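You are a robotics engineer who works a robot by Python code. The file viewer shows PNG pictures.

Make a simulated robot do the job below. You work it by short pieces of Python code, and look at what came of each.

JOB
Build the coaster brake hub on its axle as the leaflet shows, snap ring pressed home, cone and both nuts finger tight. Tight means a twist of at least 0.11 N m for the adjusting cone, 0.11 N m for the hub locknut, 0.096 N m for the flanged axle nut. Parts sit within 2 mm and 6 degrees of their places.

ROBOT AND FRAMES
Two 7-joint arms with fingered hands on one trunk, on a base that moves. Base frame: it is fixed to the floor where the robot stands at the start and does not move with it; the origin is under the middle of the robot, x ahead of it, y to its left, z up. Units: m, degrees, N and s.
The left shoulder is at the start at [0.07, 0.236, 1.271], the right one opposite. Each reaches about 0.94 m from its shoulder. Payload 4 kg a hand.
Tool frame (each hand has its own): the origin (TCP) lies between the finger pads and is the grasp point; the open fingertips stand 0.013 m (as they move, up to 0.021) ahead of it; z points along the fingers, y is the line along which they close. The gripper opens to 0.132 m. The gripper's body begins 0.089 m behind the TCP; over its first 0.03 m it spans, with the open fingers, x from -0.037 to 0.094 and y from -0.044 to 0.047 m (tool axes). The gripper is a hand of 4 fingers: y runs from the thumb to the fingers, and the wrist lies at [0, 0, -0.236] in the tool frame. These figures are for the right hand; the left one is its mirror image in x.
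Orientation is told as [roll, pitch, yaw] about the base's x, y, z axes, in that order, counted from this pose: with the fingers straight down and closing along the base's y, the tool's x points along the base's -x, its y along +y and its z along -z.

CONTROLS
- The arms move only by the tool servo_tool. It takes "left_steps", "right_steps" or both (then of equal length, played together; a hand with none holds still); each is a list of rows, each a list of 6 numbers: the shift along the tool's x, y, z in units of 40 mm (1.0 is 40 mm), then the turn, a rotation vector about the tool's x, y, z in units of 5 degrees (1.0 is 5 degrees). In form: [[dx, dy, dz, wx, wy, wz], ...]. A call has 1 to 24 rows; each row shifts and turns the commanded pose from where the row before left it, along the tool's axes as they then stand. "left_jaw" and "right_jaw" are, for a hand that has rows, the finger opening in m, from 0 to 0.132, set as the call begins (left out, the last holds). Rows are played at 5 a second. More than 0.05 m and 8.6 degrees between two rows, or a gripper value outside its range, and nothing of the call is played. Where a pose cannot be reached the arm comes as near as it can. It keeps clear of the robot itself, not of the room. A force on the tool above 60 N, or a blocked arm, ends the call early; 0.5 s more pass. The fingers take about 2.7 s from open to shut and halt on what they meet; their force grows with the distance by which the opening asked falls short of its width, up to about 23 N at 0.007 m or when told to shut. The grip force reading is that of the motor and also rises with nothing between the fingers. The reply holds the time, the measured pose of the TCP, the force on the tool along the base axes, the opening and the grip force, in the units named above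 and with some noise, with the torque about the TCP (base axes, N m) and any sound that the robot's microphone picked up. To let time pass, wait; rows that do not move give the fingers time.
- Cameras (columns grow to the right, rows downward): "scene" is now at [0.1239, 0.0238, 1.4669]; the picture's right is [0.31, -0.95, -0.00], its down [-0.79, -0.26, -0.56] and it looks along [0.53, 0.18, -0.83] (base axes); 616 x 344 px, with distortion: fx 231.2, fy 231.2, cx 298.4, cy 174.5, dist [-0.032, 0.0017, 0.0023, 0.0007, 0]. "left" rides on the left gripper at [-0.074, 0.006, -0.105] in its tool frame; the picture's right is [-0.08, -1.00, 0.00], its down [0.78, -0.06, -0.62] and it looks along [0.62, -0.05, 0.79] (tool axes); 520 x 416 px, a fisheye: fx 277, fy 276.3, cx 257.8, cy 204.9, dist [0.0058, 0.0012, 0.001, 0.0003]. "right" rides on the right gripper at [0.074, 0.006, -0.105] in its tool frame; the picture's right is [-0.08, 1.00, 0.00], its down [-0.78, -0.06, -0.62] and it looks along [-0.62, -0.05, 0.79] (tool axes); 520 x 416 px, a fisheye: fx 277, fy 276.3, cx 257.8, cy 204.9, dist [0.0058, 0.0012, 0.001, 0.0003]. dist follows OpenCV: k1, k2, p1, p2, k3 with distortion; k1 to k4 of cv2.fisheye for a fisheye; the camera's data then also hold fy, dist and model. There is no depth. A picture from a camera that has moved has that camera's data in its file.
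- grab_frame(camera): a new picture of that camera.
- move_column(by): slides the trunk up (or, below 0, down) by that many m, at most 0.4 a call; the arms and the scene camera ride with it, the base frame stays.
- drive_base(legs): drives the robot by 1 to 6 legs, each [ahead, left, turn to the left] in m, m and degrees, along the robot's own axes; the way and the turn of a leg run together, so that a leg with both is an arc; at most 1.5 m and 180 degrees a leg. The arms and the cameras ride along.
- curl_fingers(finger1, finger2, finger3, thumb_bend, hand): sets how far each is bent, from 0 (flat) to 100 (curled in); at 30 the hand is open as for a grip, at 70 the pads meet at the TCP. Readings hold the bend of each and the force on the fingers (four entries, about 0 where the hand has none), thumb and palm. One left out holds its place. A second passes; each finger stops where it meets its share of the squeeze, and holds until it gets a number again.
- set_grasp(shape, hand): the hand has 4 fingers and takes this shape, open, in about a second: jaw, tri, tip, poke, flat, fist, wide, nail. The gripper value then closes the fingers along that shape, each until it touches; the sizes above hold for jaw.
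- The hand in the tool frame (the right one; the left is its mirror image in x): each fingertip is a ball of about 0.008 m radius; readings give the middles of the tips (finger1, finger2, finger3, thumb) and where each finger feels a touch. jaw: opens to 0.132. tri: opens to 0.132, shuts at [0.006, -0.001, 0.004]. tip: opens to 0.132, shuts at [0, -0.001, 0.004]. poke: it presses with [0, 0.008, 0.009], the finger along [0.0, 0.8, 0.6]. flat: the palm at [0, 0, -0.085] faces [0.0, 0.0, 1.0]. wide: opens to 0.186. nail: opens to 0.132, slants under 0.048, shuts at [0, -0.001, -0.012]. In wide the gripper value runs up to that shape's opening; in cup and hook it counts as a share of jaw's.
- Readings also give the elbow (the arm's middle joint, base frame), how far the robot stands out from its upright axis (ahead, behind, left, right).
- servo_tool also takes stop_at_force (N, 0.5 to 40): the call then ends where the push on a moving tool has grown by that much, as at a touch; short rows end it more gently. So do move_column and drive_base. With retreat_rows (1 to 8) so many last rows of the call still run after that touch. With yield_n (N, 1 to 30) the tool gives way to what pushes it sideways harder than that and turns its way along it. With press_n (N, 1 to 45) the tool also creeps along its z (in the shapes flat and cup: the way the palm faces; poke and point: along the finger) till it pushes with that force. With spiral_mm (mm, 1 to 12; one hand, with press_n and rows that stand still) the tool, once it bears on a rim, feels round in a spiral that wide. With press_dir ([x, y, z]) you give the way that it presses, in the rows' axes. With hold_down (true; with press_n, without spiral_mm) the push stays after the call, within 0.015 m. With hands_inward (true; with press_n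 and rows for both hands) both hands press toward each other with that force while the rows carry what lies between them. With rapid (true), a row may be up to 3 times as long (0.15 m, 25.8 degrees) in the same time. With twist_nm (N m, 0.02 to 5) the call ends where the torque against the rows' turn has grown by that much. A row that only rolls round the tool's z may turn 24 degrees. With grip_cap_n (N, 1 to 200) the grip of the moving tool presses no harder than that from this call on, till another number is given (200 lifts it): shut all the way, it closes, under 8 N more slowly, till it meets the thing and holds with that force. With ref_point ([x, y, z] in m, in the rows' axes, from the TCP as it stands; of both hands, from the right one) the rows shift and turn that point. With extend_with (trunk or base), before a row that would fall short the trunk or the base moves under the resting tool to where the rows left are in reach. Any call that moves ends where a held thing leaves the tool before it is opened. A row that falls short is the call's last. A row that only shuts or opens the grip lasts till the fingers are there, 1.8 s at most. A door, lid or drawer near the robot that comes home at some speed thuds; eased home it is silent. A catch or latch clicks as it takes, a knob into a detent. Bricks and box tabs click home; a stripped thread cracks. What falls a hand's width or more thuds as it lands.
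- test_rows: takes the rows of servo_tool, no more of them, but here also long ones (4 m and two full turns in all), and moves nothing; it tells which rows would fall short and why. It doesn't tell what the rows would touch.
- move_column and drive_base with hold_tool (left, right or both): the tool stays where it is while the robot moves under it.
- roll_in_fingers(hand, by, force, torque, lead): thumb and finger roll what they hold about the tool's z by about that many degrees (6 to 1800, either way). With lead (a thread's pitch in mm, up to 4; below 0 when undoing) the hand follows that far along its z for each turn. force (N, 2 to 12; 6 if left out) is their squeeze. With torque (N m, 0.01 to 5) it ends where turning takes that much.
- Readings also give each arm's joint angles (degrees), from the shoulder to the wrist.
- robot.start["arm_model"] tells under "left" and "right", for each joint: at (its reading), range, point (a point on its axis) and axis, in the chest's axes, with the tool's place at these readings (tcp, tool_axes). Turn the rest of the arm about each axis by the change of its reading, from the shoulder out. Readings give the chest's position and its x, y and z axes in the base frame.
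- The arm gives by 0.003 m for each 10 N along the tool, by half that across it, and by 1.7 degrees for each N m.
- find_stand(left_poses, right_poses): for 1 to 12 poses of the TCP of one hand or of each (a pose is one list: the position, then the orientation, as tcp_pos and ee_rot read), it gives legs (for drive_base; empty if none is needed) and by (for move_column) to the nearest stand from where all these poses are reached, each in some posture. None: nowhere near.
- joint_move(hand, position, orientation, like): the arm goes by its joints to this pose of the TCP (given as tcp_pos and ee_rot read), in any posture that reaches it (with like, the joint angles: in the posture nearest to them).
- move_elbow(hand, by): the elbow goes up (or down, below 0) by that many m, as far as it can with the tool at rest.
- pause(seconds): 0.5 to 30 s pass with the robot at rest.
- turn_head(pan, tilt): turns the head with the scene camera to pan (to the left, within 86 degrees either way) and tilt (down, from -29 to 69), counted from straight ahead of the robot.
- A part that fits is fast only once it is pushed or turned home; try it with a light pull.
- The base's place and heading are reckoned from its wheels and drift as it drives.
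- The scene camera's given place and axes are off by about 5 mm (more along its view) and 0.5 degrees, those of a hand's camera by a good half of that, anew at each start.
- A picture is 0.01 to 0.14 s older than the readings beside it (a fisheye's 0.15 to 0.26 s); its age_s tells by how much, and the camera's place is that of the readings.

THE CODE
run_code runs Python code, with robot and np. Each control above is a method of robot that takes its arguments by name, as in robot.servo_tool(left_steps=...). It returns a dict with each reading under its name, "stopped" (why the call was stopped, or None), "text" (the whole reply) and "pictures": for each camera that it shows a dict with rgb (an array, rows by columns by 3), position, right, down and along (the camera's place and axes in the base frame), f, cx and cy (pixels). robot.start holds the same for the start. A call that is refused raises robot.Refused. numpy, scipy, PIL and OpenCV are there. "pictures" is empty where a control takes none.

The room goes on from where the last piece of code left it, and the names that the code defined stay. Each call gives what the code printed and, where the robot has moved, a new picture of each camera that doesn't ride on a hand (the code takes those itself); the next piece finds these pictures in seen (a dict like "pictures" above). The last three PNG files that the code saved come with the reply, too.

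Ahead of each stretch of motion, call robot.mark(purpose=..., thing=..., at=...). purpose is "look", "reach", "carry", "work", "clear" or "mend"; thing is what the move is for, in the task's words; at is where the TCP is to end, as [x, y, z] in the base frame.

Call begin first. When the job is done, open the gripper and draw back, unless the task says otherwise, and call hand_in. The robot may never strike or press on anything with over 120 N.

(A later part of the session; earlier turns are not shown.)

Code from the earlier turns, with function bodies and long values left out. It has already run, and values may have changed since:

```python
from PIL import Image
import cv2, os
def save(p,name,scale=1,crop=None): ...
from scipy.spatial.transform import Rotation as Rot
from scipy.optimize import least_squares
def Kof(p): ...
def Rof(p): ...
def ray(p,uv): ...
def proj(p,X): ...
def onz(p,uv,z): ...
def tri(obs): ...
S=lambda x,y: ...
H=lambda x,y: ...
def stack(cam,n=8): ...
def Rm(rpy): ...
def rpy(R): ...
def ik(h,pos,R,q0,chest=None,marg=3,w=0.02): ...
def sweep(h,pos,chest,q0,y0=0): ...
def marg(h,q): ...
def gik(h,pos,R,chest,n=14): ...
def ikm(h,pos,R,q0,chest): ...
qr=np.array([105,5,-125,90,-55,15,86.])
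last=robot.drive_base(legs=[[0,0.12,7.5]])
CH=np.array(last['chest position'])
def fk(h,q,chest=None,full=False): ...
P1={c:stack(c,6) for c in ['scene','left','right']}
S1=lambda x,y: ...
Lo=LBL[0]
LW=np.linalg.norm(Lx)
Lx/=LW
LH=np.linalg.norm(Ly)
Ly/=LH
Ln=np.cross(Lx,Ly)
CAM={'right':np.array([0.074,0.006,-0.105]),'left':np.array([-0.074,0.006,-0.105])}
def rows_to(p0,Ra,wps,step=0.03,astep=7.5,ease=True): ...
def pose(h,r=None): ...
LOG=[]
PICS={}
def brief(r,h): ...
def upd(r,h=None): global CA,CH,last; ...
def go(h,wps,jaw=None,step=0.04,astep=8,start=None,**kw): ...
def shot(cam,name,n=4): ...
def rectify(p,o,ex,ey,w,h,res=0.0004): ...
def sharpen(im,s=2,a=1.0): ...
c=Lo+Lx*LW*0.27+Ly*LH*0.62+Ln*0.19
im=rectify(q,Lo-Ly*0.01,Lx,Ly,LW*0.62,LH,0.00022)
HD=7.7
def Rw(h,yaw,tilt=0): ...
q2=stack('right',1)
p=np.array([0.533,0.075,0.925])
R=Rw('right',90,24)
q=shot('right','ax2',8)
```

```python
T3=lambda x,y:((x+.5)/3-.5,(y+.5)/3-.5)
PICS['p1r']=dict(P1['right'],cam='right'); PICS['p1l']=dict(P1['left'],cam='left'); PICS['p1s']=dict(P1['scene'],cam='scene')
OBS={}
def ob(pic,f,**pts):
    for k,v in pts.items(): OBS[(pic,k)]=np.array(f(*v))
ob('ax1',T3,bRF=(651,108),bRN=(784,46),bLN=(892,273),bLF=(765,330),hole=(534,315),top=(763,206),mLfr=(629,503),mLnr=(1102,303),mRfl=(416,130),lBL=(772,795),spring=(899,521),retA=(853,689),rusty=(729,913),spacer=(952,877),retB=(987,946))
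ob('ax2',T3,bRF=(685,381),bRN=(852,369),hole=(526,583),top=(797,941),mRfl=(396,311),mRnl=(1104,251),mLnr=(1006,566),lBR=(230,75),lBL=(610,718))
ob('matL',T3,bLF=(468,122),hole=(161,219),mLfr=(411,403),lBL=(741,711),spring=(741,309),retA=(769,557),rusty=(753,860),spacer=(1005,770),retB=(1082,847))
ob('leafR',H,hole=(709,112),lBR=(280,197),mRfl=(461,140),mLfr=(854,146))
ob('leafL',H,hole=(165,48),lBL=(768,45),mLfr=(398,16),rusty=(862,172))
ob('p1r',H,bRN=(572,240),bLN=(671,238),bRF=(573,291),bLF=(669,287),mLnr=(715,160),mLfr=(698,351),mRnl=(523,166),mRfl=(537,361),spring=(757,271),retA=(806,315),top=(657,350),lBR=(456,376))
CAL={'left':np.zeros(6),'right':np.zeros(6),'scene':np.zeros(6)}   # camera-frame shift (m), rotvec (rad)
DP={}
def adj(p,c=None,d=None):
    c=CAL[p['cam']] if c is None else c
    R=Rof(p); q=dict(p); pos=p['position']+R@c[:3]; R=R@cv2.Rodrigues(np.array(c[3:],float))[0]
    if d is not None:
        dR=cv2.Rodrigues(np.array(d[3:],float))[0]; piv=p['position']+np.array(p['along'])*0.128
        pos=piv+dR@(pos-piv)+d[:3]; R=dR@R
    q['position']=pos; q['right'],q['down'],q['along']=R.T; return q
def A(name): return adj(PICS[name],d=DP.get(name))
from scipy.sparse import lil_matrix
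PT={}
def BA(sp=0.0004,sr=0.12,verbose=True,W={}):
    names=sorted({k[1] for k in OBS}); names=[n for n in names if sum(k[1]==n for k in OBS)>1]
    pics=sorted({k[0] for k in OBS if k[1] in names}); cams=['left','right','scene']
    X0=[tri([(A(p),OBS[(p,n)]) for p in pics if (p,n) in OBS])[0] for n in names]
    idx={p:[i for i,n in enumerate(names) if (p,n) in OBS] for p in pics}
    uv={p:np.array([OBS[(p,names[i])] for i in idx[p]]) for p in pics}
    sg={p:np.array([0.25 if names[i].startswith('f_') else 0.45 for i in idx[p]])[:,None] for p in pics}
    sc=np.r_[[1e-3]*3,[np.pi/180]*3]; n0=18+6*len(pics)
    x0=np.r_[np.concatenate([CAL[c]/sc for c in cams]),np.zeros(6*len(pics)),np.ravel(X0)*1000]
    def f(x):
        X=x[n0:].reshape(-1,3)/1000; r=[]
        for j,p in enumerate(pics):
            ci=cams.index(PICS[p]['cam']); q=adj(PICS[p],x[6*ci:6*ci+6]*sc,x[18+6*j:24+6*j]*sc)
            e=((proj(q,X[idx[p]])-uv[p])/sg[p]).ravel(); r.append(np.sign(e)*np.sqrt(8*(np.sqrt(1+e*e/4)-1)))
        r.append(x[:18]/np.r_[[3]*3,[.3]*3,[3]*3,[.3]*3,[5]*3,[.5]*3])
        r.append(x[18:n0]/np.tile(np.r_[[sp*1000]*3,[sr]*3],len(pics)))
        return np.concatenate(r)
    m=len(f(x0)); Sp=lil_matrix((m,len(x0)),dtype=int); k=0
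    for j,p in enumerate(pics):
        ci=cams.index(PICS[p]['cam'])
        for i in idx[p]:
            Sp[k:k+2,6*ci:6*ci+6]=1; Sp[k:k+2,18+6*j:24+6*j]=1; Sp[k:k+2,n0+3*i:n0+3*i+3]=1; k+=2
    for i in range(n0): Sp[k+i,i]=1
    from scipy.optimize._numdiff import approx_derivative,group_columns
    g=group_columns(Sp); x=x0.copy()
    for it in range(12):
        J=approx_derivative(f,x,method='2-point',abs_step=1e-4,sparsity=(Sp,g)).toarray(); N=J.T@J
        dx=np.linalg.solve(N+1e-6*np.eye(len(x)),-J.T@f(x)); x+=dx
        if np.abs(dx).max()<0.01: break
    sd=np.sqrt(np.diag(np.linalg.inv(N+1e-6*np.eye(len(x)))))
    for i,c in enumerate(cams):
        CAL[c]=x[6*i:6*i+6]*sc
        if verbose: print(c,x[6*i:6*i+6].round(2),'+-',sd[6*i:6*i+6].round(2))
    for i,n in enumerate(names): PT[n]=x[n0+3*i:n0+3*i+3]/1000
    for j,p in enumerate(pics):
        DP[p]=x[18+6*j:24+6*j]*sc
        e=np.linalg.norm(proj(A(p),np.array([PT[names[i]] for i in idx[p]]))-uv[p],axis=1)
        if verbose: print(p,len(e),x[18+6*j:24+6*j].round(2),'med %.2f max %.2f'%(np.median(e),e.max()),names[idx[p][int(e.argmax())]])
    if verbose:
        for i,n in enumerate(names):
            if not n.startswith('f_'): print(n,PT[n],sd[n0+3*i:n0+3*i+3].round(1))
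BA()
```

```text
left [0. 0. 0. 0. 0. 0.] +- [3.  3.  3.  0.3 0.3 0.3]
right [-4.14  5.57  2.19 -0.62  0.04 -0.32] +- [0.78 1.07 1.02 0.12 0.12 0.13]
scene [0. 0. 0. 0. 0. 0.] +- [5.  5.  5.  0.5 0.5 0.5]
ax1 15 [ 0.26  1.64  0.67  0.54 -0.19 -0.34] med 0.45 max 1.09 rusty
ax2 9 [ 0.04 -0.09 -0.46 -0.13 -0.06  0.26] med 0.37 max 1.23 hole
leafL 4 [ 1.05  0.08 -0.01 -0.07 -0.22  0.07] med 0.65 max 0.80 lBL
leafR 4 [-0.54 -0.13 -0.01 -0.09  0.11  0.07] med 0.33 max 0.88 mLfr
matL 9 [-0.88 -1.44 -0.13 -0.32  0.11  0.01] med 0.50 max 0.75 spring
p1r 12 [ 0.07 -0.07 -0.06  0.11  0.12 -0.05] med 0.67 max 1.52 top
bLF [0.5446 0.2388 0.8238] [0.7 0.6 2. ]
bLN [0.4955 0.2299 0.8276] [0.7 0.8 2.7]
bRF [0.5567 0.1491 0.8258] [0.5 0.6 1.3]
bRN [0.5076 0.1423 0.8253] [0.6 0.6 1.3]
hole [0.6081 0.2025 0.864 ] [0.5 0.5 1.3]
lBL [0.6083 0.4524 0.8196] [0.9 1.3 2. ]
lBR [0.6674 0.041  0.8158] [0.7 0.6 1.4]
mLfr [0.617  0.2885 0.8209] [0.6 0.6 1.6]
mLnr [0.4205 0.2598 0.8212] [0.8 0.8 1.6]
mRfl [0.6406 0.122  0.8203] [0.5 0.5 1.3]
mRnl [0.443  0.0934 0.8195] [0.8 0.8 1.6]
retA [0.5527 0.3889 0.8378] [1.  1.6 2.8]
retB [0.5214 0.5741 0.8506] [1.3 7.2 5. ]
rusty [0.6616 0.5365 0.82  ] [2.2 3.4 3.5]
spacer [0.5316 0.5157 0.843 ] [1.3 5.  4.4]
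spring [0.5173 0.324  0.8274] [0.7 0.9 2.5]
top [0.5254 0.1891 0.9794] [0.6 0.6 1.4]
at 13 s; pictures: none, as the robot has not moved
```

```python
def circ(c,r,n=72,ax=(0,0,1)):
    ax=np.array(ax,float); ax/=np.linalg.norm(ax); e1=np.cross(ax,[0,1,0.01]); e1/=np.linalg.norm(e1); e2=np.cross(ax,e1)
    a=np.linspace(0,2*np.pi,n,endpoint=False); return np.array(c)+r*(np.cos(a)[:,None]*e1+np.sin(a)[:,None]*e2)
def zoom(p,ctr,half=30,sc=10,curves=[],pts=[],flip=False,sh=0,gamma=1,ticks=True):
    hw,hh=(half,half) if np.isscalar(half) else half
    x0,y0=int(round(ctr[0]))-hw,int(round(ctr[1]))-hh
    M=np.array([[sc,0,-x0*sc+(sc-1)/2],[0,sc,-y0*sc+(sc-1)/2]],float)
    src=p['rgb']
    im=cv2.warpAffine(src,M,(2*hw*sc,2*hh*sc),flags=cv2.INTER_CUBIC)
    if sh: im=sharpen(im,sc*0.9,sh)
    if gamma!=1: im=(255*(im/255.)**gamma).astype(np.uint8)
    cols=[(255,0,0),(0,255,255),(255,255,0),(255,0,255),(0,255,0),(0,0,255)]
    for i,cv in enumerate(curves):
        uv=proj(p,cv) if np.array(cv).shape[1]==3 else np.array(cv)
        for u in uv@M[:,:2].T+M[:,2]: cv2.circle(im,(int(round(u[0])),int(round(u[1]))),1,cols[i%6],-1)
    for i,pt in enumerate(pts):
        u=(proj(p,pt) if len(pt)==3 else np.array(pt))@M[:,:2].T+M[:,2]
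        cv2.drawMarker(im,(int(round(u[0])),int(round(u[1]))),cols[i%6],cv2.MARKER_CROSS,14,1)
    if flip: im=np.ascontiguousarray(im[::-1,::-1])
    if ticks:
        st=10 if sc>=5 else 20
        for x in range((x0//st+1)*st,x0+2*hw,st):
            X=int(round((x-x0)*sc+(sc-1)/2)); X=im.shape[1]-1-X if flip else X
            cv2.line(im,(X,0),(X,8),(255,255,0),1); cv2.putText(im,str(x),(X-12,20),0,0.4,(255,255,0),1)
        for y in range((y0//st+1)*st,y0+2*hh,st):
            Y=int(round((y-y0)*sc+(sc-1)/2)); Y=im.shape[0]-1-Y if flip else Y
            cv2.line(im,(0,Y),(8,Y),(255,255,0),1); cv2.putText(im,str(y),(10,Y+4),0,0.4,(255,255,0),1)
    return im
def mont(ims,name,cols=2):
    h=max(i.shape[0] for i in ims); w=max(i.shape[1] for i in ims); rows=(len(ims)+cols-1)//cols
    o=np.zeros((rows*(h+4),cols*(w+4),3),np.uint8)
    for k,i in enumerate(ims): o[(k//cols)*(h+4):(k//cols)*(h+4)+i.shape[0],(k%cols)*(w+4):(k%cols)*(w+4)+i.shape[1]]=i
    Image.fromarray(o).save(name)
def sph(p,c,r=0.008): return circ(c,r,48,np.array(c)-p['position'])
pn=PICS['ax2']; pc=adj(pn); tips=pn['tcp']+pn['tips']@pn['Rt'].T
def tipsov(p,tips): return np.concatenate([proj(p,sph(p,t)) for t in tips])
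mont([zoom(pn,(425,170),(50,65),6,[tipsov(pn,tips),tipsov(pc,tips)],gamma=0.7),zoom(pn,(110,200),(50,65),6,[tipsov(pn,tips),tipsov(pc,tips)],gamma=0.7)],'a.png')
print(pn['Rt'].T@(pn['position']-pn['tcp']), pn['Rt'].T@(pc['position']-pn['tcp']))
for i in range(4):
    upd(robot.pause(seconds=0.5),'right'); print(robot.grab_frame(camera='right')['pictures']['right']['position'],last['right_joint angles'],last['left_tcp_pos'],last['left_ee_rot'],last['chest position'])
```

```text
[ 0.074   0.0058 -0.1073] [ 0.0686  0.0012 -0.109 ]
t=13.9 right pos=[0.5342, 0.0736, 0.9268] rot=[0.1, -24.0, 97.5] F=[0.1, -0.7, 0.9] M=[0.0, 0.03, 0.0] open=0.132 grip=0.0 ff=[0.0, 0.0, 0.0, 0.0, 0.0, 0.0] 
[ 0.5433 -0.0374  0.9947] [107.0, 39.7, -125.1, 104.0, -41.5, 17.6, -23.3] [0.365, 0.4345, 1.1427] [-0.1, 0.0, 7.7] [-0.0024, 0.1221, 1.2698]
t=14.4 right pos=[0.5343, 0.0736, 0.9268] rot=[0.1, -24.0, 97.5] F=[0.2, 0.1, 0.5] M=[0.01, 0.0, 0.02] open=0.132 grip=0.0 ff=[0.0, 0.1, 0.1, 0.0, 0.0, 0.0] 
[ 0.5433 -0.0374  0.9947] [107.0, 39.7, -125.1, 104.0, -41.5, 17.6, -23.3] [0.3651, 0.4345, 1.1427] [-0.1, 0.0, 7.7] [-0.0024, 0.1221, 1.2698]
t=14.9 right pos=[0.5343, 0.0736, 0.9268] rot=[0.1, -24.0, 97.5] F=[0.2, -0.6, -0.8] M=[0.01, 0.02, -0.01] open=0.132 grip=0.1 ff=[0.0, 0.0, 0.0, 0.0, 0.0, 0.0] 
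[ 0.5433 -0.0374  0.9947] [107.0, 39.7, -125.1, 104.0, -41.5, 17.6, -23.3] [0.3651, 0.4345, 1.1427] [-0.1, 0.0, 7.7] [-0.0024, 0.1221, 1.2698]
t=15.4 right pos=[0.5343, 0.0736, 0.9268] rot=[0.1, -24.0, 97.5] F=[-0.2, -0.4, 0.8] M=[0.0, -0.01, 0.02] open=0.132 grip=0.1 ff=[0.0, 0.0, 0.1, 0.1, 0.1, 0.0] 
[ 0.5433 -0.0374  0.9947] [107.0, 39.7, -125.1, 104.0, -41.5, 17.6, -23.3] [0.3651, 0.4345, 1.1427] [-0.1, 0.0, 7.7] [-0.0024, 0.1221, 1.2698]
at 15 s; pictures: scene, a.png
```

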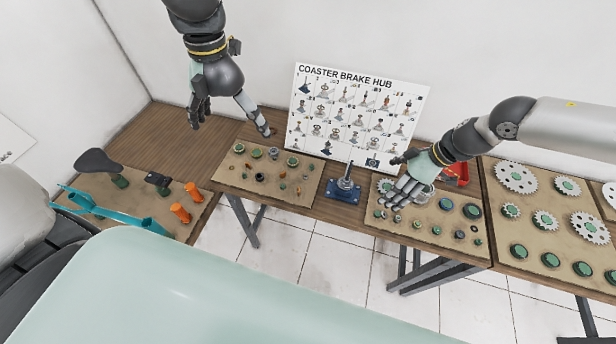

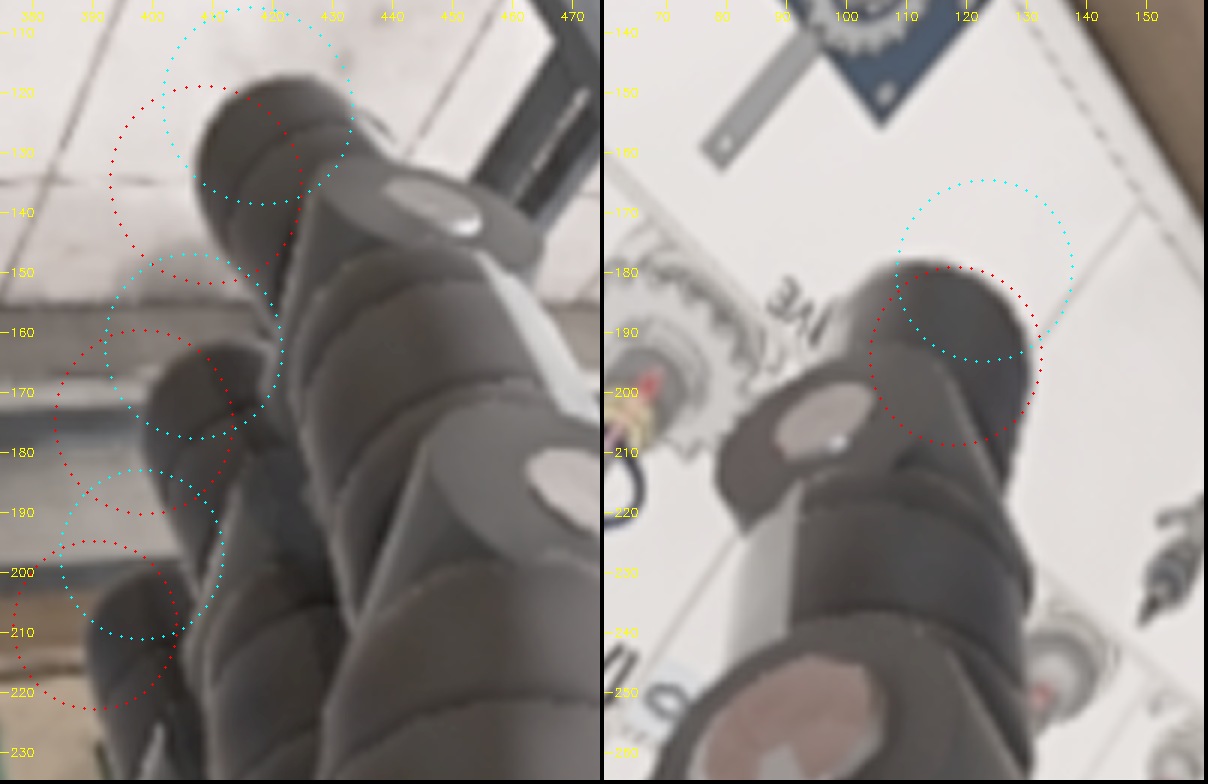

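```python
def T4(p,R): T=np.eye(4);T[:3,:3]=R;T[:3,3]=p;return T
def v6(T): return np.r_[T[:3,3]*1000,np.degrees(Rot.from_matrix(T[:3,:3]).as_rotvec())]
def V6(v): return T4(np.array(v[:3])/1000,Rot.from_rotvec(np.radians(v[3:])).as_matrix())
inv=np.linalg.inv
def camT(p): return T4(p['position'],Rof(p))
names=['p1r','leafR','leafRT','leafL','matL','ax1','ax2']
reads=[T4([0.4018,0.0926,1.1837],Rm([-0.1,0.1,7.7]))]+[T4(PICS[n]['tcp'],PICS[n]['Rt']) for n in names[1:]]
def lp(fx,fy,d,r): c=Lo+Lx*LW*fx+Ly*LH*fy+Ln*d; R=Rm(r); return T4(c-R@CAM['right'],R)
tg=[lp(.72,.53,.185,[0,-8,7.7]),lp(.66,.78,.185,[0,-13,7.7]),lp(.27,.62,.19,[0,-18,9]),T4([0.505,0.335,0.935],Rm([0,0,60])),T4([0.535,0.235,1.005],Rw('right',70,-8)),T4([0.533,0.075,0.925],Rw('right',90,24))]
ch=[np.eye(4)]
for k in range(6): ch.append(ch[-1]@inv(reads[k])@tg[k])
def dif(Ta,Tb): return np.r_[(Ta[:3,3]-Tb[:3,3])*1000,np.degrees(Rot.from_matrix(Ta[:3,:3]@Tb[:3,:3].T).as_rotvec())]
print('cam in tool')
for n,r in zip(names,reads): print(n,v6(inv(r)@camT(PICS[n])).round(2))
def nomcam(h):
    s=1 if h=='right' else -1
    R=np.array([[-0.08,1.0*s,0],[-0.78*s,-0.06,-0.62],[-0.62*s,-0.05,0.79]]).T; u,_,vt=np.linalg.svd(R); return T4(CAM[h],u@vt)
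XC={}
XC['right']=nomcam('right'); XC['right'][:3,:3]=Rot.from_matrix([(inv(r)@camT(PICS[n]))[:3,:3] for n,r in zip(names,reads)]).mean().as_matrix(); print(XC['right'])
for lab,obs in [('read',reads),('cam',[camT(PICS[n])@inv(XC['right']) for n in names])]:
    s=least_squares(lambda x:np.concatenate([dif(o,reads[0]@V6(x)@c)*[1,1,1,5,5,5] for o,c in zip(obs,ch)]),np.zeros(6))
    print(lab,s.x.round(2)); print((s.fun.reshape(-1,6)/[1,1,1,5,5,5]).round(2))
print('fk')
for l in LOG[:7]:
    p_,R_=fk('right',l['right_joint angles'],np.array([-0.003,0.1225,1.27])); print(dif(T4(*pose('right',l)),T4(p_,R_)).round(2),l['chest position'],l['left_tcp_pos'],l['left_ee_rot'],l['left_joint angles'],l['chest axes'][0])
```

```text
cam in tool
p1r [  74.41    4.6  -105.58  -28.89  -31.29   90.57]
leafR [  73.01    6.95 -105.33  -28.95  -31.49   90.59]
leafRT [  73.92    3.53 -105.51  -29.12  -31.34   90.53]
leafL [  74.32    5.75 -106.08  -29.01  -31.27   90.5 ]
matL [  73.93    4.02 -105.12  -28.91  -31.28   90.74]
ax1 [  76.89    5.77 -104.21  -29.08  -31.06   90.64]
ax2 [  73.99    5.75 -107.26  -29.17  -31.24   90.52]
[[-0.0771 -0.7841 -0.6158  0.074 ]
 [ 0.997  -0.0611 -0.0471  0.006 ]
 [-0.0008 -0.6176  0.7865 -0.105 ]
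 [ 0.      0.      0.      1.    ]]
read [ 0.64 -1.35  0.05  0.03  0.06  0.01]
[[ 0.45  1.43  0.05  0.04 -0.05  0.01]
 [ 1.85  0.   -0.05 -0.    0.25  0.21]
 [-0.12 -1.54  0.38 -0.09  0.13 -0.21]
 [-2.16 -0.46 -0.73  0.15 -0.13  0.05]
 [-0.15 -0.46 -0.06  0.33 -0.01  0.25]
 [-0.52  1.16 -0.74 -0.   -0.14 -0.12]
 [ 0.64 -0.14  1.16 -0.01 -0.05 -0.28]]
cam [ 0.59 -2.49 -0.63  0.07  0.05  0.01]
[[-0.09  0.94 -0.14 -0.02  0.02  0.01]
 [ 2.59  1.96 -0.13 -0.1   0.15  0.1 ]
 [ 0.08 -2.69  0.4  -0.03  0.04 -0.18]
 [-2.97  0.48 -0.35  0.13 -0.13  0.12]
 [ 1.49 -0.36 -0.6   0.3   0.03  0.09]
 [-1.57 -0.67 -1.83 -0.02  0.07 -0.12]
 [ 0.47  0.34  2.66  0.1   0.02 -0.17]]
fk
[ 3.36  0.44 -2.23  0.01  0.24  0.03] [-0.0032, 0.1229, 1.27] [0.3629, 0.4355, 1.1419] [-0.1, 0.1, 7.7] [-18.1, 139.6, 35.1, 128.3, -61.4, 39.0, -107.6] [0.9911, 0.133, -0.0038]
[ 1.91  2.3  -2.71 -0.15  0.31 -0.13] [-0.0036, 0.1233, 1.27] [0.3625, 0.4357, 1.142] [-0.1, 0.1, 7.7] [-18.1, 139.7, 35.2, 128.4, -61.4, 39.0, -107.6] [0.9911, 0.1329, -0.0035]
[ 2.44  2.26 -1.76 -0.19  0.19 -0.07] [-0.004, 0.1246, 1.2706] [0.3626, 0.4351, 1.1422] [-0.1, 0.1, 7.7] [-18.3, 139.7, 35.3, 128.4, -61.3, 38.9, -107.3] [0.9911, 0.133, -0.0035]
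[ 1.47  2.15 -3.3  -0.07  0.2   0.12] [-0.004, 0.1233, 1.2691] [0.3628, 0.435, 1.1421] [-0.1, 0.1, 7.7] [-18.1, 139.8, 35.3, 128.3, -61.4, 39.1, -107.5] [0.9911, 0.1329, -0.0034]
[ 2.77  1.81 -2.79 -0.24  0.01 -0.02] [-0.0038, 0.1235, 1.2693] [0.3625, 0.435, 1.1422] [-0.1, 0.1, 7.7] [-18.0, 139.7, 35.2, 128.3, -61.4, 39.1, -107.6] [0.9911, 0.133, -0.0033]
[ 1.88 -0.16 -2.23 -0.22  0.11 -0.13] [-0.0024, 0.1222, 1.2698] [0.3651, 0.4346, 1.1427] [-0.1, 0.0, 7.7] [-18.2, 139.6, 35.1, 128.3, -61.4, 38.9, -107.6] [0.9911, 0.1329, -0.0032]
[ 2.03  0.4  -1.67 -0.14  0.06 -0.11] [-0.0024, 0.1221, 1.2698] [0.365, 0.4345, 1.1427] [-0.1, 0.0, 7.7] [-18.2, 139.6, 35.1, 128.3, -61.4, 38.9, -107.6] [0.9911, 0.133, -0.0032]
at 15 s; pictures: none, as the robot has not moved
```

```python
HM=np.zeros((416,520),np.uint8)
for poly in [[(290,520),(380,520),(405,600),(440,860),(550,1100),(580,1200),(250,1200),(190,800),(225,610)],[(1210,340),(1315,335),(1410,425),(1510,590),(1510,1200),(1040,1200),(1175,880),(1155,605),(1185,485),(1215,465)],[(0,1155),(1560,1155),(1560,1248),(0,1248)]]:
    cv2.fillPoly(HM,[np.array(poly)//3],1)
def gray(p):
    if 'g' not in p: p['g']=cv2.cvtColor(p['rgb'],cv2.COLOR_RGB2GRAY).astype(np.float32)
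    return p['g']
def patch(p,c,e1,e2,res,n):
    a=(np.arange(2*n+1)-n)*res; U,V=np.meshgrid(a,a)
    uv=proj(p,(c+U[...,None]*e1+V[...,None]*e2).reshape(-1,3)).reshape(2*n+1,2*n+1,2).astype(np.float32)
    return cv2.remap(gray(p),uv[...,0],uv[...,1],cv2.INTER_CUBIC),uv
def inside(uv,mask=None):
    u=uv.reshape(-1,2)
    if u[:,0].min()<2 or u[:,1].min()<2 or u[:,0].max()>517 or u[:,1].max()>413 or np.hypot(u[:,0]-258,u[:,1]-205).max()>296: return False
    if mask is not None and mask[u[:,1].astype(int),u[:,0].astype(int)].any(): return False
    return True
def jac(p,c,e1,e2): 
    u=proj(p,np.array([c,c+e1*1e-3,c+e2*1e-3])); return np.array([u[1]-u[0],u[2]-u[0]]).T   # px per mm
def blur_to(im,Jsrc,Jdst,res,s0=0.9):
    Cs=s0**2*inv(Jsrc.T@Jsrc); Cd=s0**2*inv(Jdst.T@Jdst); w,v=np.linalg.eigh((Cd-Cs)/(res*1000)**2)
    C=v@np.diag(np.maximum(w,0)+0.3)@v.T; a=np.arange(-6,7); U,V=np.meshgrid(a,a); Ci=inv(C)
    k=np.exp(-.5*(Ci[0,0]*U*U+2*Ci[0,1]*U*V+Ci[1,1]*V*V)); return cv2.filter2D(im,-1,(k/k.sum()).astype(np.float32))
def match(pr,pt,c,e1,e2,size=0.011,search=0.007,mask=None,thr=0.85):
    if (c-pt['position'])@pt['along']<0.01: return None
    Jr,Jt=jac(pr,c,e1,e2),jac(pt,c,e1,e2)
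    if np.linalg.svd(Jt)[1][1]<0.28: return None
    res=size/14; n=14; m=int(np.ceil(search/res))
    b,uv=patch(pt,c,e1,e2,res,n+m)
    if not inside(uv[m:-m:4,m:-m:4],mask): return None
    a,_=patch(pr,c,e1,e2,res,n+5); a=blur_to(a,Jr,Jt,res)[5:-5,5:-5]; b=blur_to(b,Jt,Jr,res)
    r=cv2.matchTemplate(b,a,cv2.TM_CCOEFF_NORMED); j,i=np.unravel_index(r.argmax(),r.shape)
    if r[j,i]<thr or min(i,j)==0 or max(i,j)==2*m: return None
    g=np.array([r[j,i+1]-r[j,i-1],r[j+1,i]-r[j-1,i]])/2; hxy=(r[j+1,i+1]-r[j+1,i-1]-r[j-1,i+1]+r[j-1,i-1])/4
    Hh=np.array([[r[j,i+1]+r[j,i-1]-2*r[j,i],hxy],[hxy,r[j+1,i]+r[j-1,i]-2*r[j,i]]])
    if np.linalg.eigvalsh(Hh).max()>-0.004: return None
    d=-np.linalg.solve(Hh,g)
    if np.abs(d).max()>1.2: return None
    return proj(pt,c+(i-m+d[0])*res*e1+(j-m+d[1])*res*e2)
# start again from the nominal camera
for c in CAL: CAL[c]=np.zeros(6)
DP.clear()
LBL_,LBR_=tri([(A(p),OBS[(p,'lBL')]) for p in ['ax1','ax2','matL','leafL']])[0],tri([(A(p),OBS[(p,'lBR')]) for p in ['ax2','leafR','p1r']])[0]; print(LBL_,LBR_)
Lo=LBL_; Lx=(LBR_-LBL_); Lx[2]=0; Lx/=np.linalg.norm(Lx); Ly=Ly-Lx*(Lx@Ly); Ly/=np.linalg.norm(Ly); Ln=np.cross(Lx,Ly)
FEAT={}
def addfeat(ref,o,e1,e2,w,h,tag,mask=HM,n=70,dist=0.02,excl=None,minres=0.85,ql=0.02):
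    pr=A(ref); res=0.0008; im=cv2.cvtColor(rectify(pr,o,e1,e2,w,h,res),cv2.COLOR_RGB2GRAY)
    for x,y in cv2.goodFeaturesToTrack(im,400,ql,dist/res/2,blockSize=13)[:,0]:
        c=o+x*res*e1+(h-y*res)*e2
        if (c-pr['position'])@pr['along']<0.01 or not inside(patch(pr,c,e1,e2,0.003,4)[1],mask): continue
        if np.linalg.svd(jac(pr,c,e1,e2))[1][1]<minres: continue
        if any(np.linalg.norm(c-F['c'])<dist for F in FEAT.values()): continue
        if excl is not None and excl(c): continue
        k='f_%s%d'%(tag,len(FEAT)); FEAT[k]=dict(c=c,e1=e1,e2=e2,ref=ref,uv=proj(pr,c)); OBS[(ref,k)]=proj(pr,c)
for ref in ['leafR','leafL','leafRT']: addfeat(ref,Lo+0.004*Lx+0.006*Ly,Lx,Ly,0.40,0.26,'L',dist=0.024)
print(len(FEAT))
def matchall(name,mask=HM,search=0.008,pt=None):
    pt=pt or A(name); refs={}; out={}
    for k,F in FEAT.items():
        if F['ref']==name: continue
        pr=refs.setdefault(F['ref'],A(F['ref']))
        c=F['c']
        if k in PT: d=ray(pr,F['uv']); c=pr['position']+d*((PT[k]-pr['position'])@d)
        u=match(pr,pt,c,F['e1'],F['e2'],F.get('size',0.011),search,mask)
        if u is not None: out[k]=u
    return out
for n in names: gray(PICS[n])
for it in range(2):
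    for n in names:
        for k in [k for k in OBS if k[0]==n and k[1] in FEAT and FEAT[k[1]]['ref']!=n]: del OBS[k]
        m=matchall(n,search=0.012 if it==0 else 0.004)
        for k,u in m.items(): OBS[(n,k)]=u
    BA(sp=0.0013,sr=0.12,verbose=it==1)
    Xs=np.array([PT[k] for k in FEAT if k in PT]); Ln=np.linalg.svd(Xs-Xs.mean(0))[2][2]; Ln*=np.sign(Ln[2]); print('plane',Ln,np.std((Xs-Xs.mean(0))@Ln))
    Lx=np.cross([0,0,1],Ln); Lx/=np.linalg.norm(Lx); Ly=np.cross(Ln,Lx)
    for F in FEAT.values(): F['e1'],F['e2']=Lx,Ly
```

```text
[0.606  0.458  0.8044] [0.668  0.0393 0.798 ]
59
plane [-0.8615 -0.1143  0.4948] 0.0004098790126734665
left [0. 0. 0. 0. 0. 0.] +- [3.  3.  3.  0.3 0.3 0.3]
right [-2.73  5.92  2.58 -0.17 -0.01 -0.39] +- [0.88 1.62 1.53 0.08 0.13 0.13]
scene [0. 0. 0. 0. 0. 0.] +- [5.  5.  5.  0.5 0.5 0.5]
ax1 42 [ 0.27  3.59  2.28  0.51 -0.16 -0.64] med 0.12 max 0.94 rusty
ax2 26 [ 0.07 -0.28 -0.67 -0.19 -0.03  0.22] med 0.08 max 0.92 mLnr
leafL 46 [ 2.8   0.12 -0.13 -0.06  0.01  0.04] med 0.04 max 0.56 lBL
leafR 27 [-0.71 -1.93  1.36  0.02 -0.02  0.08] med 0.08 max 1.07 mLfr
leafRT 44 [-1.34 -0.39 -3.96 -0.06  0.12  0.15] med 0.04 max 0.13 f_L9
matL 19 [-2.09 -1.29  0.63 -0.25 -0.07  0.17] med 0.11 max 0.54 retB
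p1r 59 [1.02 0.19 0.49 0.04 0.03 0.03] med 0.10 max 1.24 mRnl
bLF [0.5427 0.2389 0.8241] [1.  1.  2.6]
bLN [0.4937 0.2309 0.8262] [1.  1.1 3.1]
bRF [0.5555 0.1491 0.8231] [0.9 0.9 2.3]
bRN [0.5059 0.1425 0.8225] [0.9 0.9 2.3]
hole [0.6078 0.2026 0.8623] [0.9 0.9 2.2]
lBL [0.609  0.4564 0.8136] [1.3 1.6 2.5]
lBR [0.6669 0.0399 0.8147] [1.1 1.  2.3]
mLfr [0.6163 0.2892 0.8194] [1.  1.  2.3]
mLnr [0.4177 0.2618 0.8168] [1.2 1.2 2.4]
mRfl [0.6401 0.1214 0.8184] [0.9 0.9 2.3]
mRnl [0.4412 0.0932 0.8168] [1.2 1.2 2.5]
retA [0.5521 0.3919 0.8329] [1.4 1.8 3.1]
retB [0.5215 0.5941 0.836 ] [1.8 7.4 5.3]
rusty [0.6638 0.543  0.8127] [2.1 3.  3.4]
spacer [0.5319 0.5292 0.8307] [1.7 5.1 4.7]
spring [0.5155 0.3247 0.8259] [1.1 1.2 2.9]
top [0.524  0.1909 0.9773] [0.9 0.9 2.1]
plane [-0.8605 -0.1151  0.4962] 0.0002585821629730794
at 15 s; pictures: none, as the robot has not moved
```

```python
q=shot('right','ax2b',8); gray(q)
qa=A('ax2'); q2=dict(q); 
for k in ['position','right','down','along']: q2[k]=qa[k]
m=matchall('ax2b',pt=q2)
d=np.array([m[k]-OBS[('ax2',k)] for k in m if ('ax2',k) in OBS]); print(len(d),d.mean(0),d.std(0),q['age_s'])
print(cv2.phaseCorrelate(gray(PICS['ax2'])[20:330,140:380].copy(),gray(q)[20:330,140:380].copy()))
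vis=[A(n) for n in names]
obs=[camT(v)@inv(XC['right']) for v in vis]
for lab,ref in [('chain',[reads[0]@c for c in ch]),('read',reads),('fk',[T4(*fk('right',l,np.array([-0.003,0.1225,1.27]))) for l in [[132.2, 27.2, -96.2, 118.4, -83.7, 39.2, 91.4]]+[l['right_joint angles'] for l in LOG[:6]]])]:
    def f(x): return np.r_[np.concatenate([dif(o@V6(x[6:12]),V6(x[:6])@c)*[1,1,1,5,5,5] for o,c in zip(obs,ref)]),x[6:9]*0.1]
    s=least_squares(f,np.zeros(12)); print(lab,s.x.round(2)); print((s.fun[:42].reshape(-1,6)/[1,1,1,5,5,5]).round(2))
```

```text
17 [ 0.2702 -0.43  ] [0.1824 0.2972] 0.254
((0.6592309101335445, -0.4945160353311735), 0.9674155938625336)
chain [-4.08 -5.32 -0.19 -0.15  0.17 -0.03  7.47  3.61  4.48 -0.25  0.3   0.31]
[[ 0.02  1.16 -0.05  0.06  0.07  0.05]
 [ 1.87  0.52  1.29 -0.04  0.16  0.2 ]
 [-1.2  -2.64 -3.42 -0.05  0.18 -0.02]
 [ 0.14  1.09 -0.28  0.11 -0.1   0.17]
 [-0.65 -2.26  0.18 -0.02 -0.09  0.27]
 [-1.33  1.78  0.65  0.42 -0.2  -0.74]
 [ 1.15  0.35  1.62 -0.17 -0.17  0.06]]
read [-2.18 -2.2   2.47 -0.09  0.11 -0.07  6.59  3.38  1.32 -0.25  0.26  0.37]
[[ 0.2  -0.54 -0.07  0.01  0.1   0.03]
 [ 0.12  0.32  1.41 -0.05 -0.11 -0.03]
 [-1.3  -1.28 -3.73  0.03  0.02  0.18]
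 [ 1.64  1.27  0.46 -0.03  0.01  0.11]
 [-0.42 -1.34  0.16 -0.35 -0.09  0.01]
 [-0.74  1.7   1.2   0.43 -0.07 -0.64]
 [ 0.51 -0.13  0.56 -0.15 -0.08  0.33]]
fk [-1.56 -1.53 -0.02 -0.24  0.21 -0.27  6.33  2.42  3.27 -0.19  0.18  0.55]
[[-0.89 -0.1   1.74  0.03  0.03  0.18]
 [ 1.44 -1.08  1.25  0.09 -0.06  0.02]
 [-1.5  -0.88 -4.18  0.03  0.15  0.07]
 [ 1.67  1.62  1.39 -0.05  0.02  0.04]
 [-1.32 -0.87 -0.87 -0.22 -0.07  0.15]
 [-0.14  1.77  0.44  0.4  -0.24 -0.62]
 [ 0.75 -0.45  0.24 -0.15 -0.03  0.21]]
at 15 s; pictures: none, as the robot has not moved
```

```python
a=zoom(PICS['ax2b'],(262,195),(36,36),11,flip=True,sh=0.8)
b=zoom(PICS['ax1'],(257,64),(36,36),11,flip=True,sh=0.8)
mont([a,b],'a.png')
def leafzoom(n,x0,y0,w,h,res=0.0001):
    return sharpen(rectify(A(n),Lo+Lx*x0+Ly*y0,Lx,Ly,w,h,res),5,1.0)
mont([zoom(PICS['leafL'],(282,285),(32,32),12,flip=True,sh=1),zoom(PICS['leafL'],(190,285),(32,32),12,flip=True,sh=1)],'b.png')
pp=A('leafRT'); u4=proj(pp,Lo+Lx*0.245+Ly*0.22); u5=proj(pp,Lo+Lx*0.312+Ly*0.228); u6=proj(pp,Lo+Lx*0.378+Ly*0.228)
mont([zoom(pp,u,(26,45),10,flip=True,sh=1) for u in (u4,u5,u6)],'c.png',3)
```

```text
at 15 s; pictures: a.png, b.png, c.png
```

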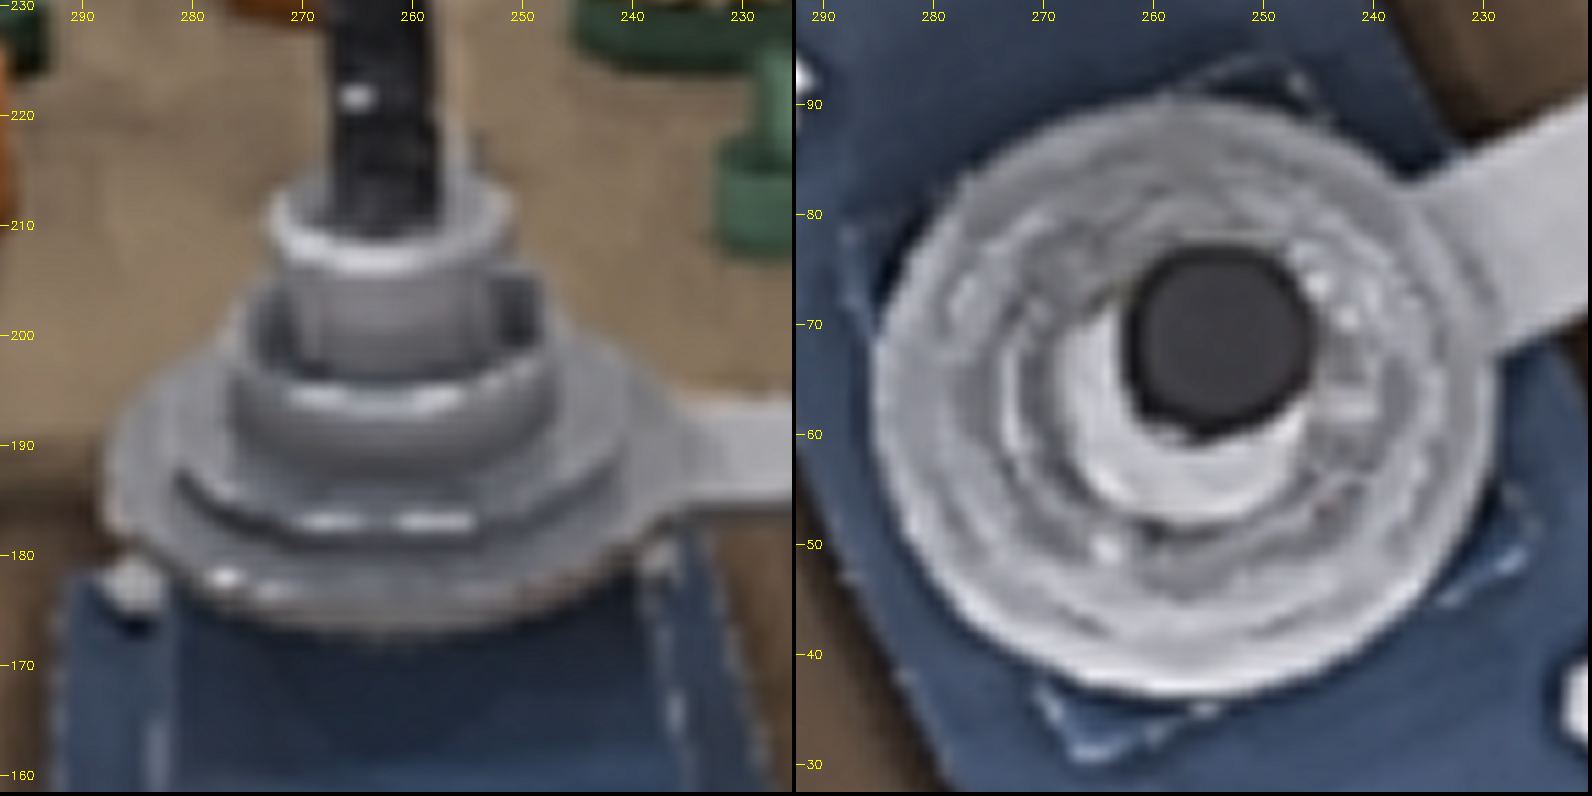

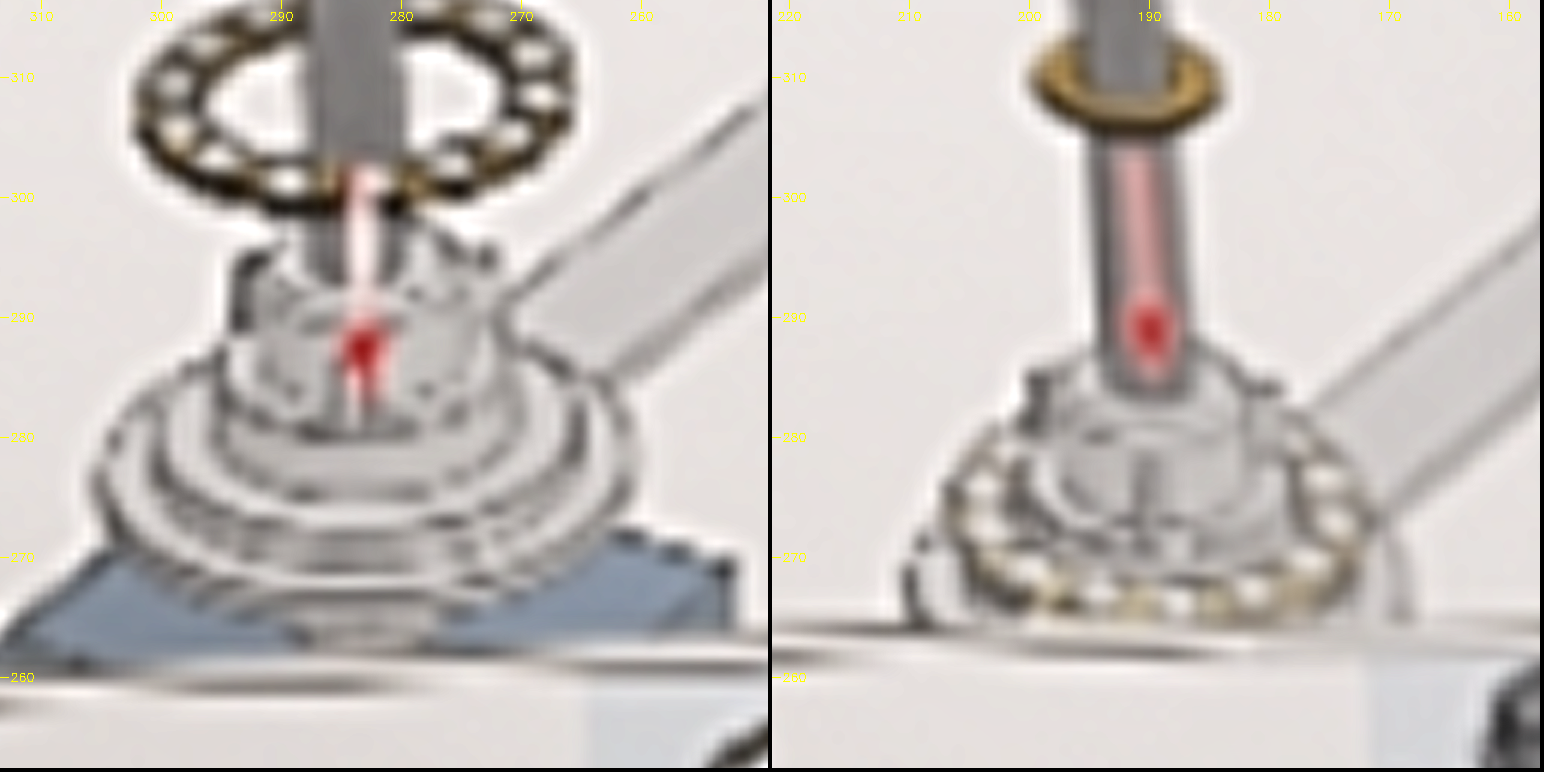

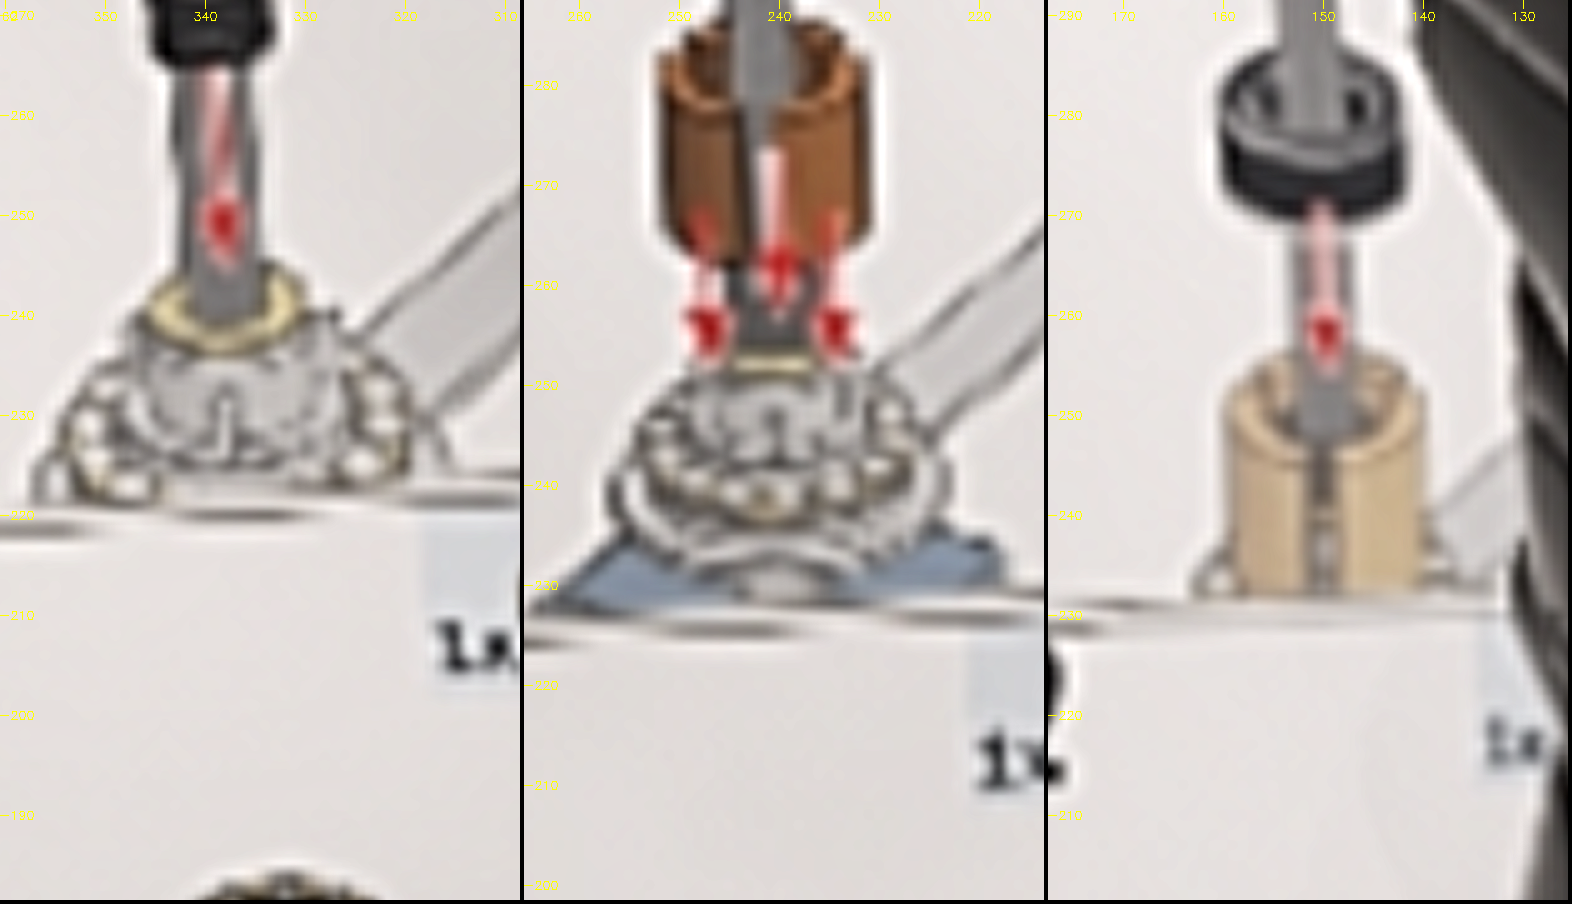

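```python
m=matchall('ax2b',pt=q2)
for k,u in m.items(): OBS[('ax2b',k)]=u
for k in [k for k in OBS if k[0]=='ax2' and k[1] not in FEAT]: OBS[('ax2b',k[1])]=OBS[k]+[0.4,-0.45]
BA(sp=0.0018,sr=0.25)
AX=PT['top'].copy()
def onaxis(p,uv,xy=None):
    xy=AX[:2] if xy is None else np.array(xy[:2]); d=ray(p,uv); o=p['position']
    t=((xy-o[:2])@d[:2])/(d[:2]@d[:2]); X=o+t*d; return X,t
pb=A('ax2b')
for lab,uv,w in [('flange',(261.7,187.5),53),('step',(261.5,192),41),('boss',(262,200.5),29),('post',(262,211),22),('axle',(265.5,313),10.7)]:
    X,t=onaxis(pb,uv); print(lab,X,round(w*t/277*1000,1))
pm=A('matL')
mont([zoom(pm,(256,183),30,9,flip=True,sh=.7),zoom(pm,(350,270),30,9,flip=True,sh=.7),zoom(pm,(317,58),30,9,flip=True,sh=.7),zoom(pm,(247,103),30,9,flip=True,sh=.7),zoom(pm,(385,185),30,9,flip=True,sh=.7),zoom(pm,(304,238),30,9,flip=True,sh=.7)],'a.png',3)
```

```text
left [0. 0. 0. 0. 0. 0.] +- [3.  3.  3.  0.3 0.3 0.3]
right [-2.59  5.32  3.01 -0.12 -0.04 -0.3 ] +- [1.06 1.87 1.7  0.13 0.17 0.17]
scene [0. 0. 0. 0. 0. 0.] +- [5.  5.  5.  0.5 0.5 0.5]
ax1 42 [ 0.11  4.05  2.05  0.6  -0.26 -0.69] med 0.10 max 0.89 lBL
ax2 26 [-0.32 -0.38 -0.66 -0.13 -0.07  0.21] med 0.10 max 0.51 mLnr
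ax2b 26 [ 0.22  0.27 -0.19 -0.18 -0.05  0.21] med 0.08 max 0.53 mLnr
leafL 46 [ 2.87 -0.08 -0.04 -0.08 -0.01  0.  ] med 0.05 max 0.74 lBL
leafR 27 [-0.88 -2.22  1.33  0.04 -0.04  0.1 ] med 0.08 max 0.99 mLfr
leafRT 44 [-1.37 -0.73 -3.98 -0.08  0.15  0.13] med 0.04 max 0.20 f_L45
matL 19 [-1.98 -0.98  0.63 -0.22 -0.12  0.16] med 0.09 max 0.54 retB
p1r 59 [1.36 0.09 0.88 0.06 0.08 0.04] med 0.11 max 1.33 mRnl
bLF [0.5425 0.239  0.8233] [1.2 1.2 2.8]
bLN [0.4935 0.2312 0.825 ] [1.3 1.3 3.3]
bRF [0.5551 0.1493 0.822 ] [1.1 1.1 2.5]
bRN [0.5055 0.1427 0.8215] [1.2 1.1 2.5]
hole [0.6075 0.2026 0.8615] [1.1 1.1 2.4]
lBL [0.6096 0.4571 0.8119] [1.6 1.9 2.7]
lBR [0.6663 0.0398 0.8138] [1.2 1.2 2.6]
mLfr [0.6162 0.2892 0.8186] [1.3 1.3 2.5]
mLnr [0.4178 0.2624 0.8157] [1.5 1.4 2.6]
mRfl [0.6396 0.1213 0.8174] [1.1 1.1 2.5]
mRnl [0.4406 0.0933 0.816 ] [1.4 1.4 2.7]
retA [0.5523 0.3923 0.8316] [1.6 2.1 3.4]
retB [0.5223 0.5971 0.8334] [2.2 7.9 5.7]
rusty [0.6645 0.5434 0.8115] [2.4 3.3 3.6]
spacer [0.5325 0.5312 0.8284] [2.  5.4 4.9]
spring [0.5154 0.3249 0.825 ] [1.4 1.5 3.1]
top [0.5237 0.1911 0.9765] [1.1 1.1 2.3]
flange [0.5233 0.191  0.8611] 50.2
step [0.5236 0.1911 0.866 ] 38.5
boss [0.5235 0.191  0.8751] 26.7
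post [0.5239 0.1911 0.886 ] 19.9
axle [0.5242 0.1911 0.9767] 8.7
at 15 s; pictures: a.png
```

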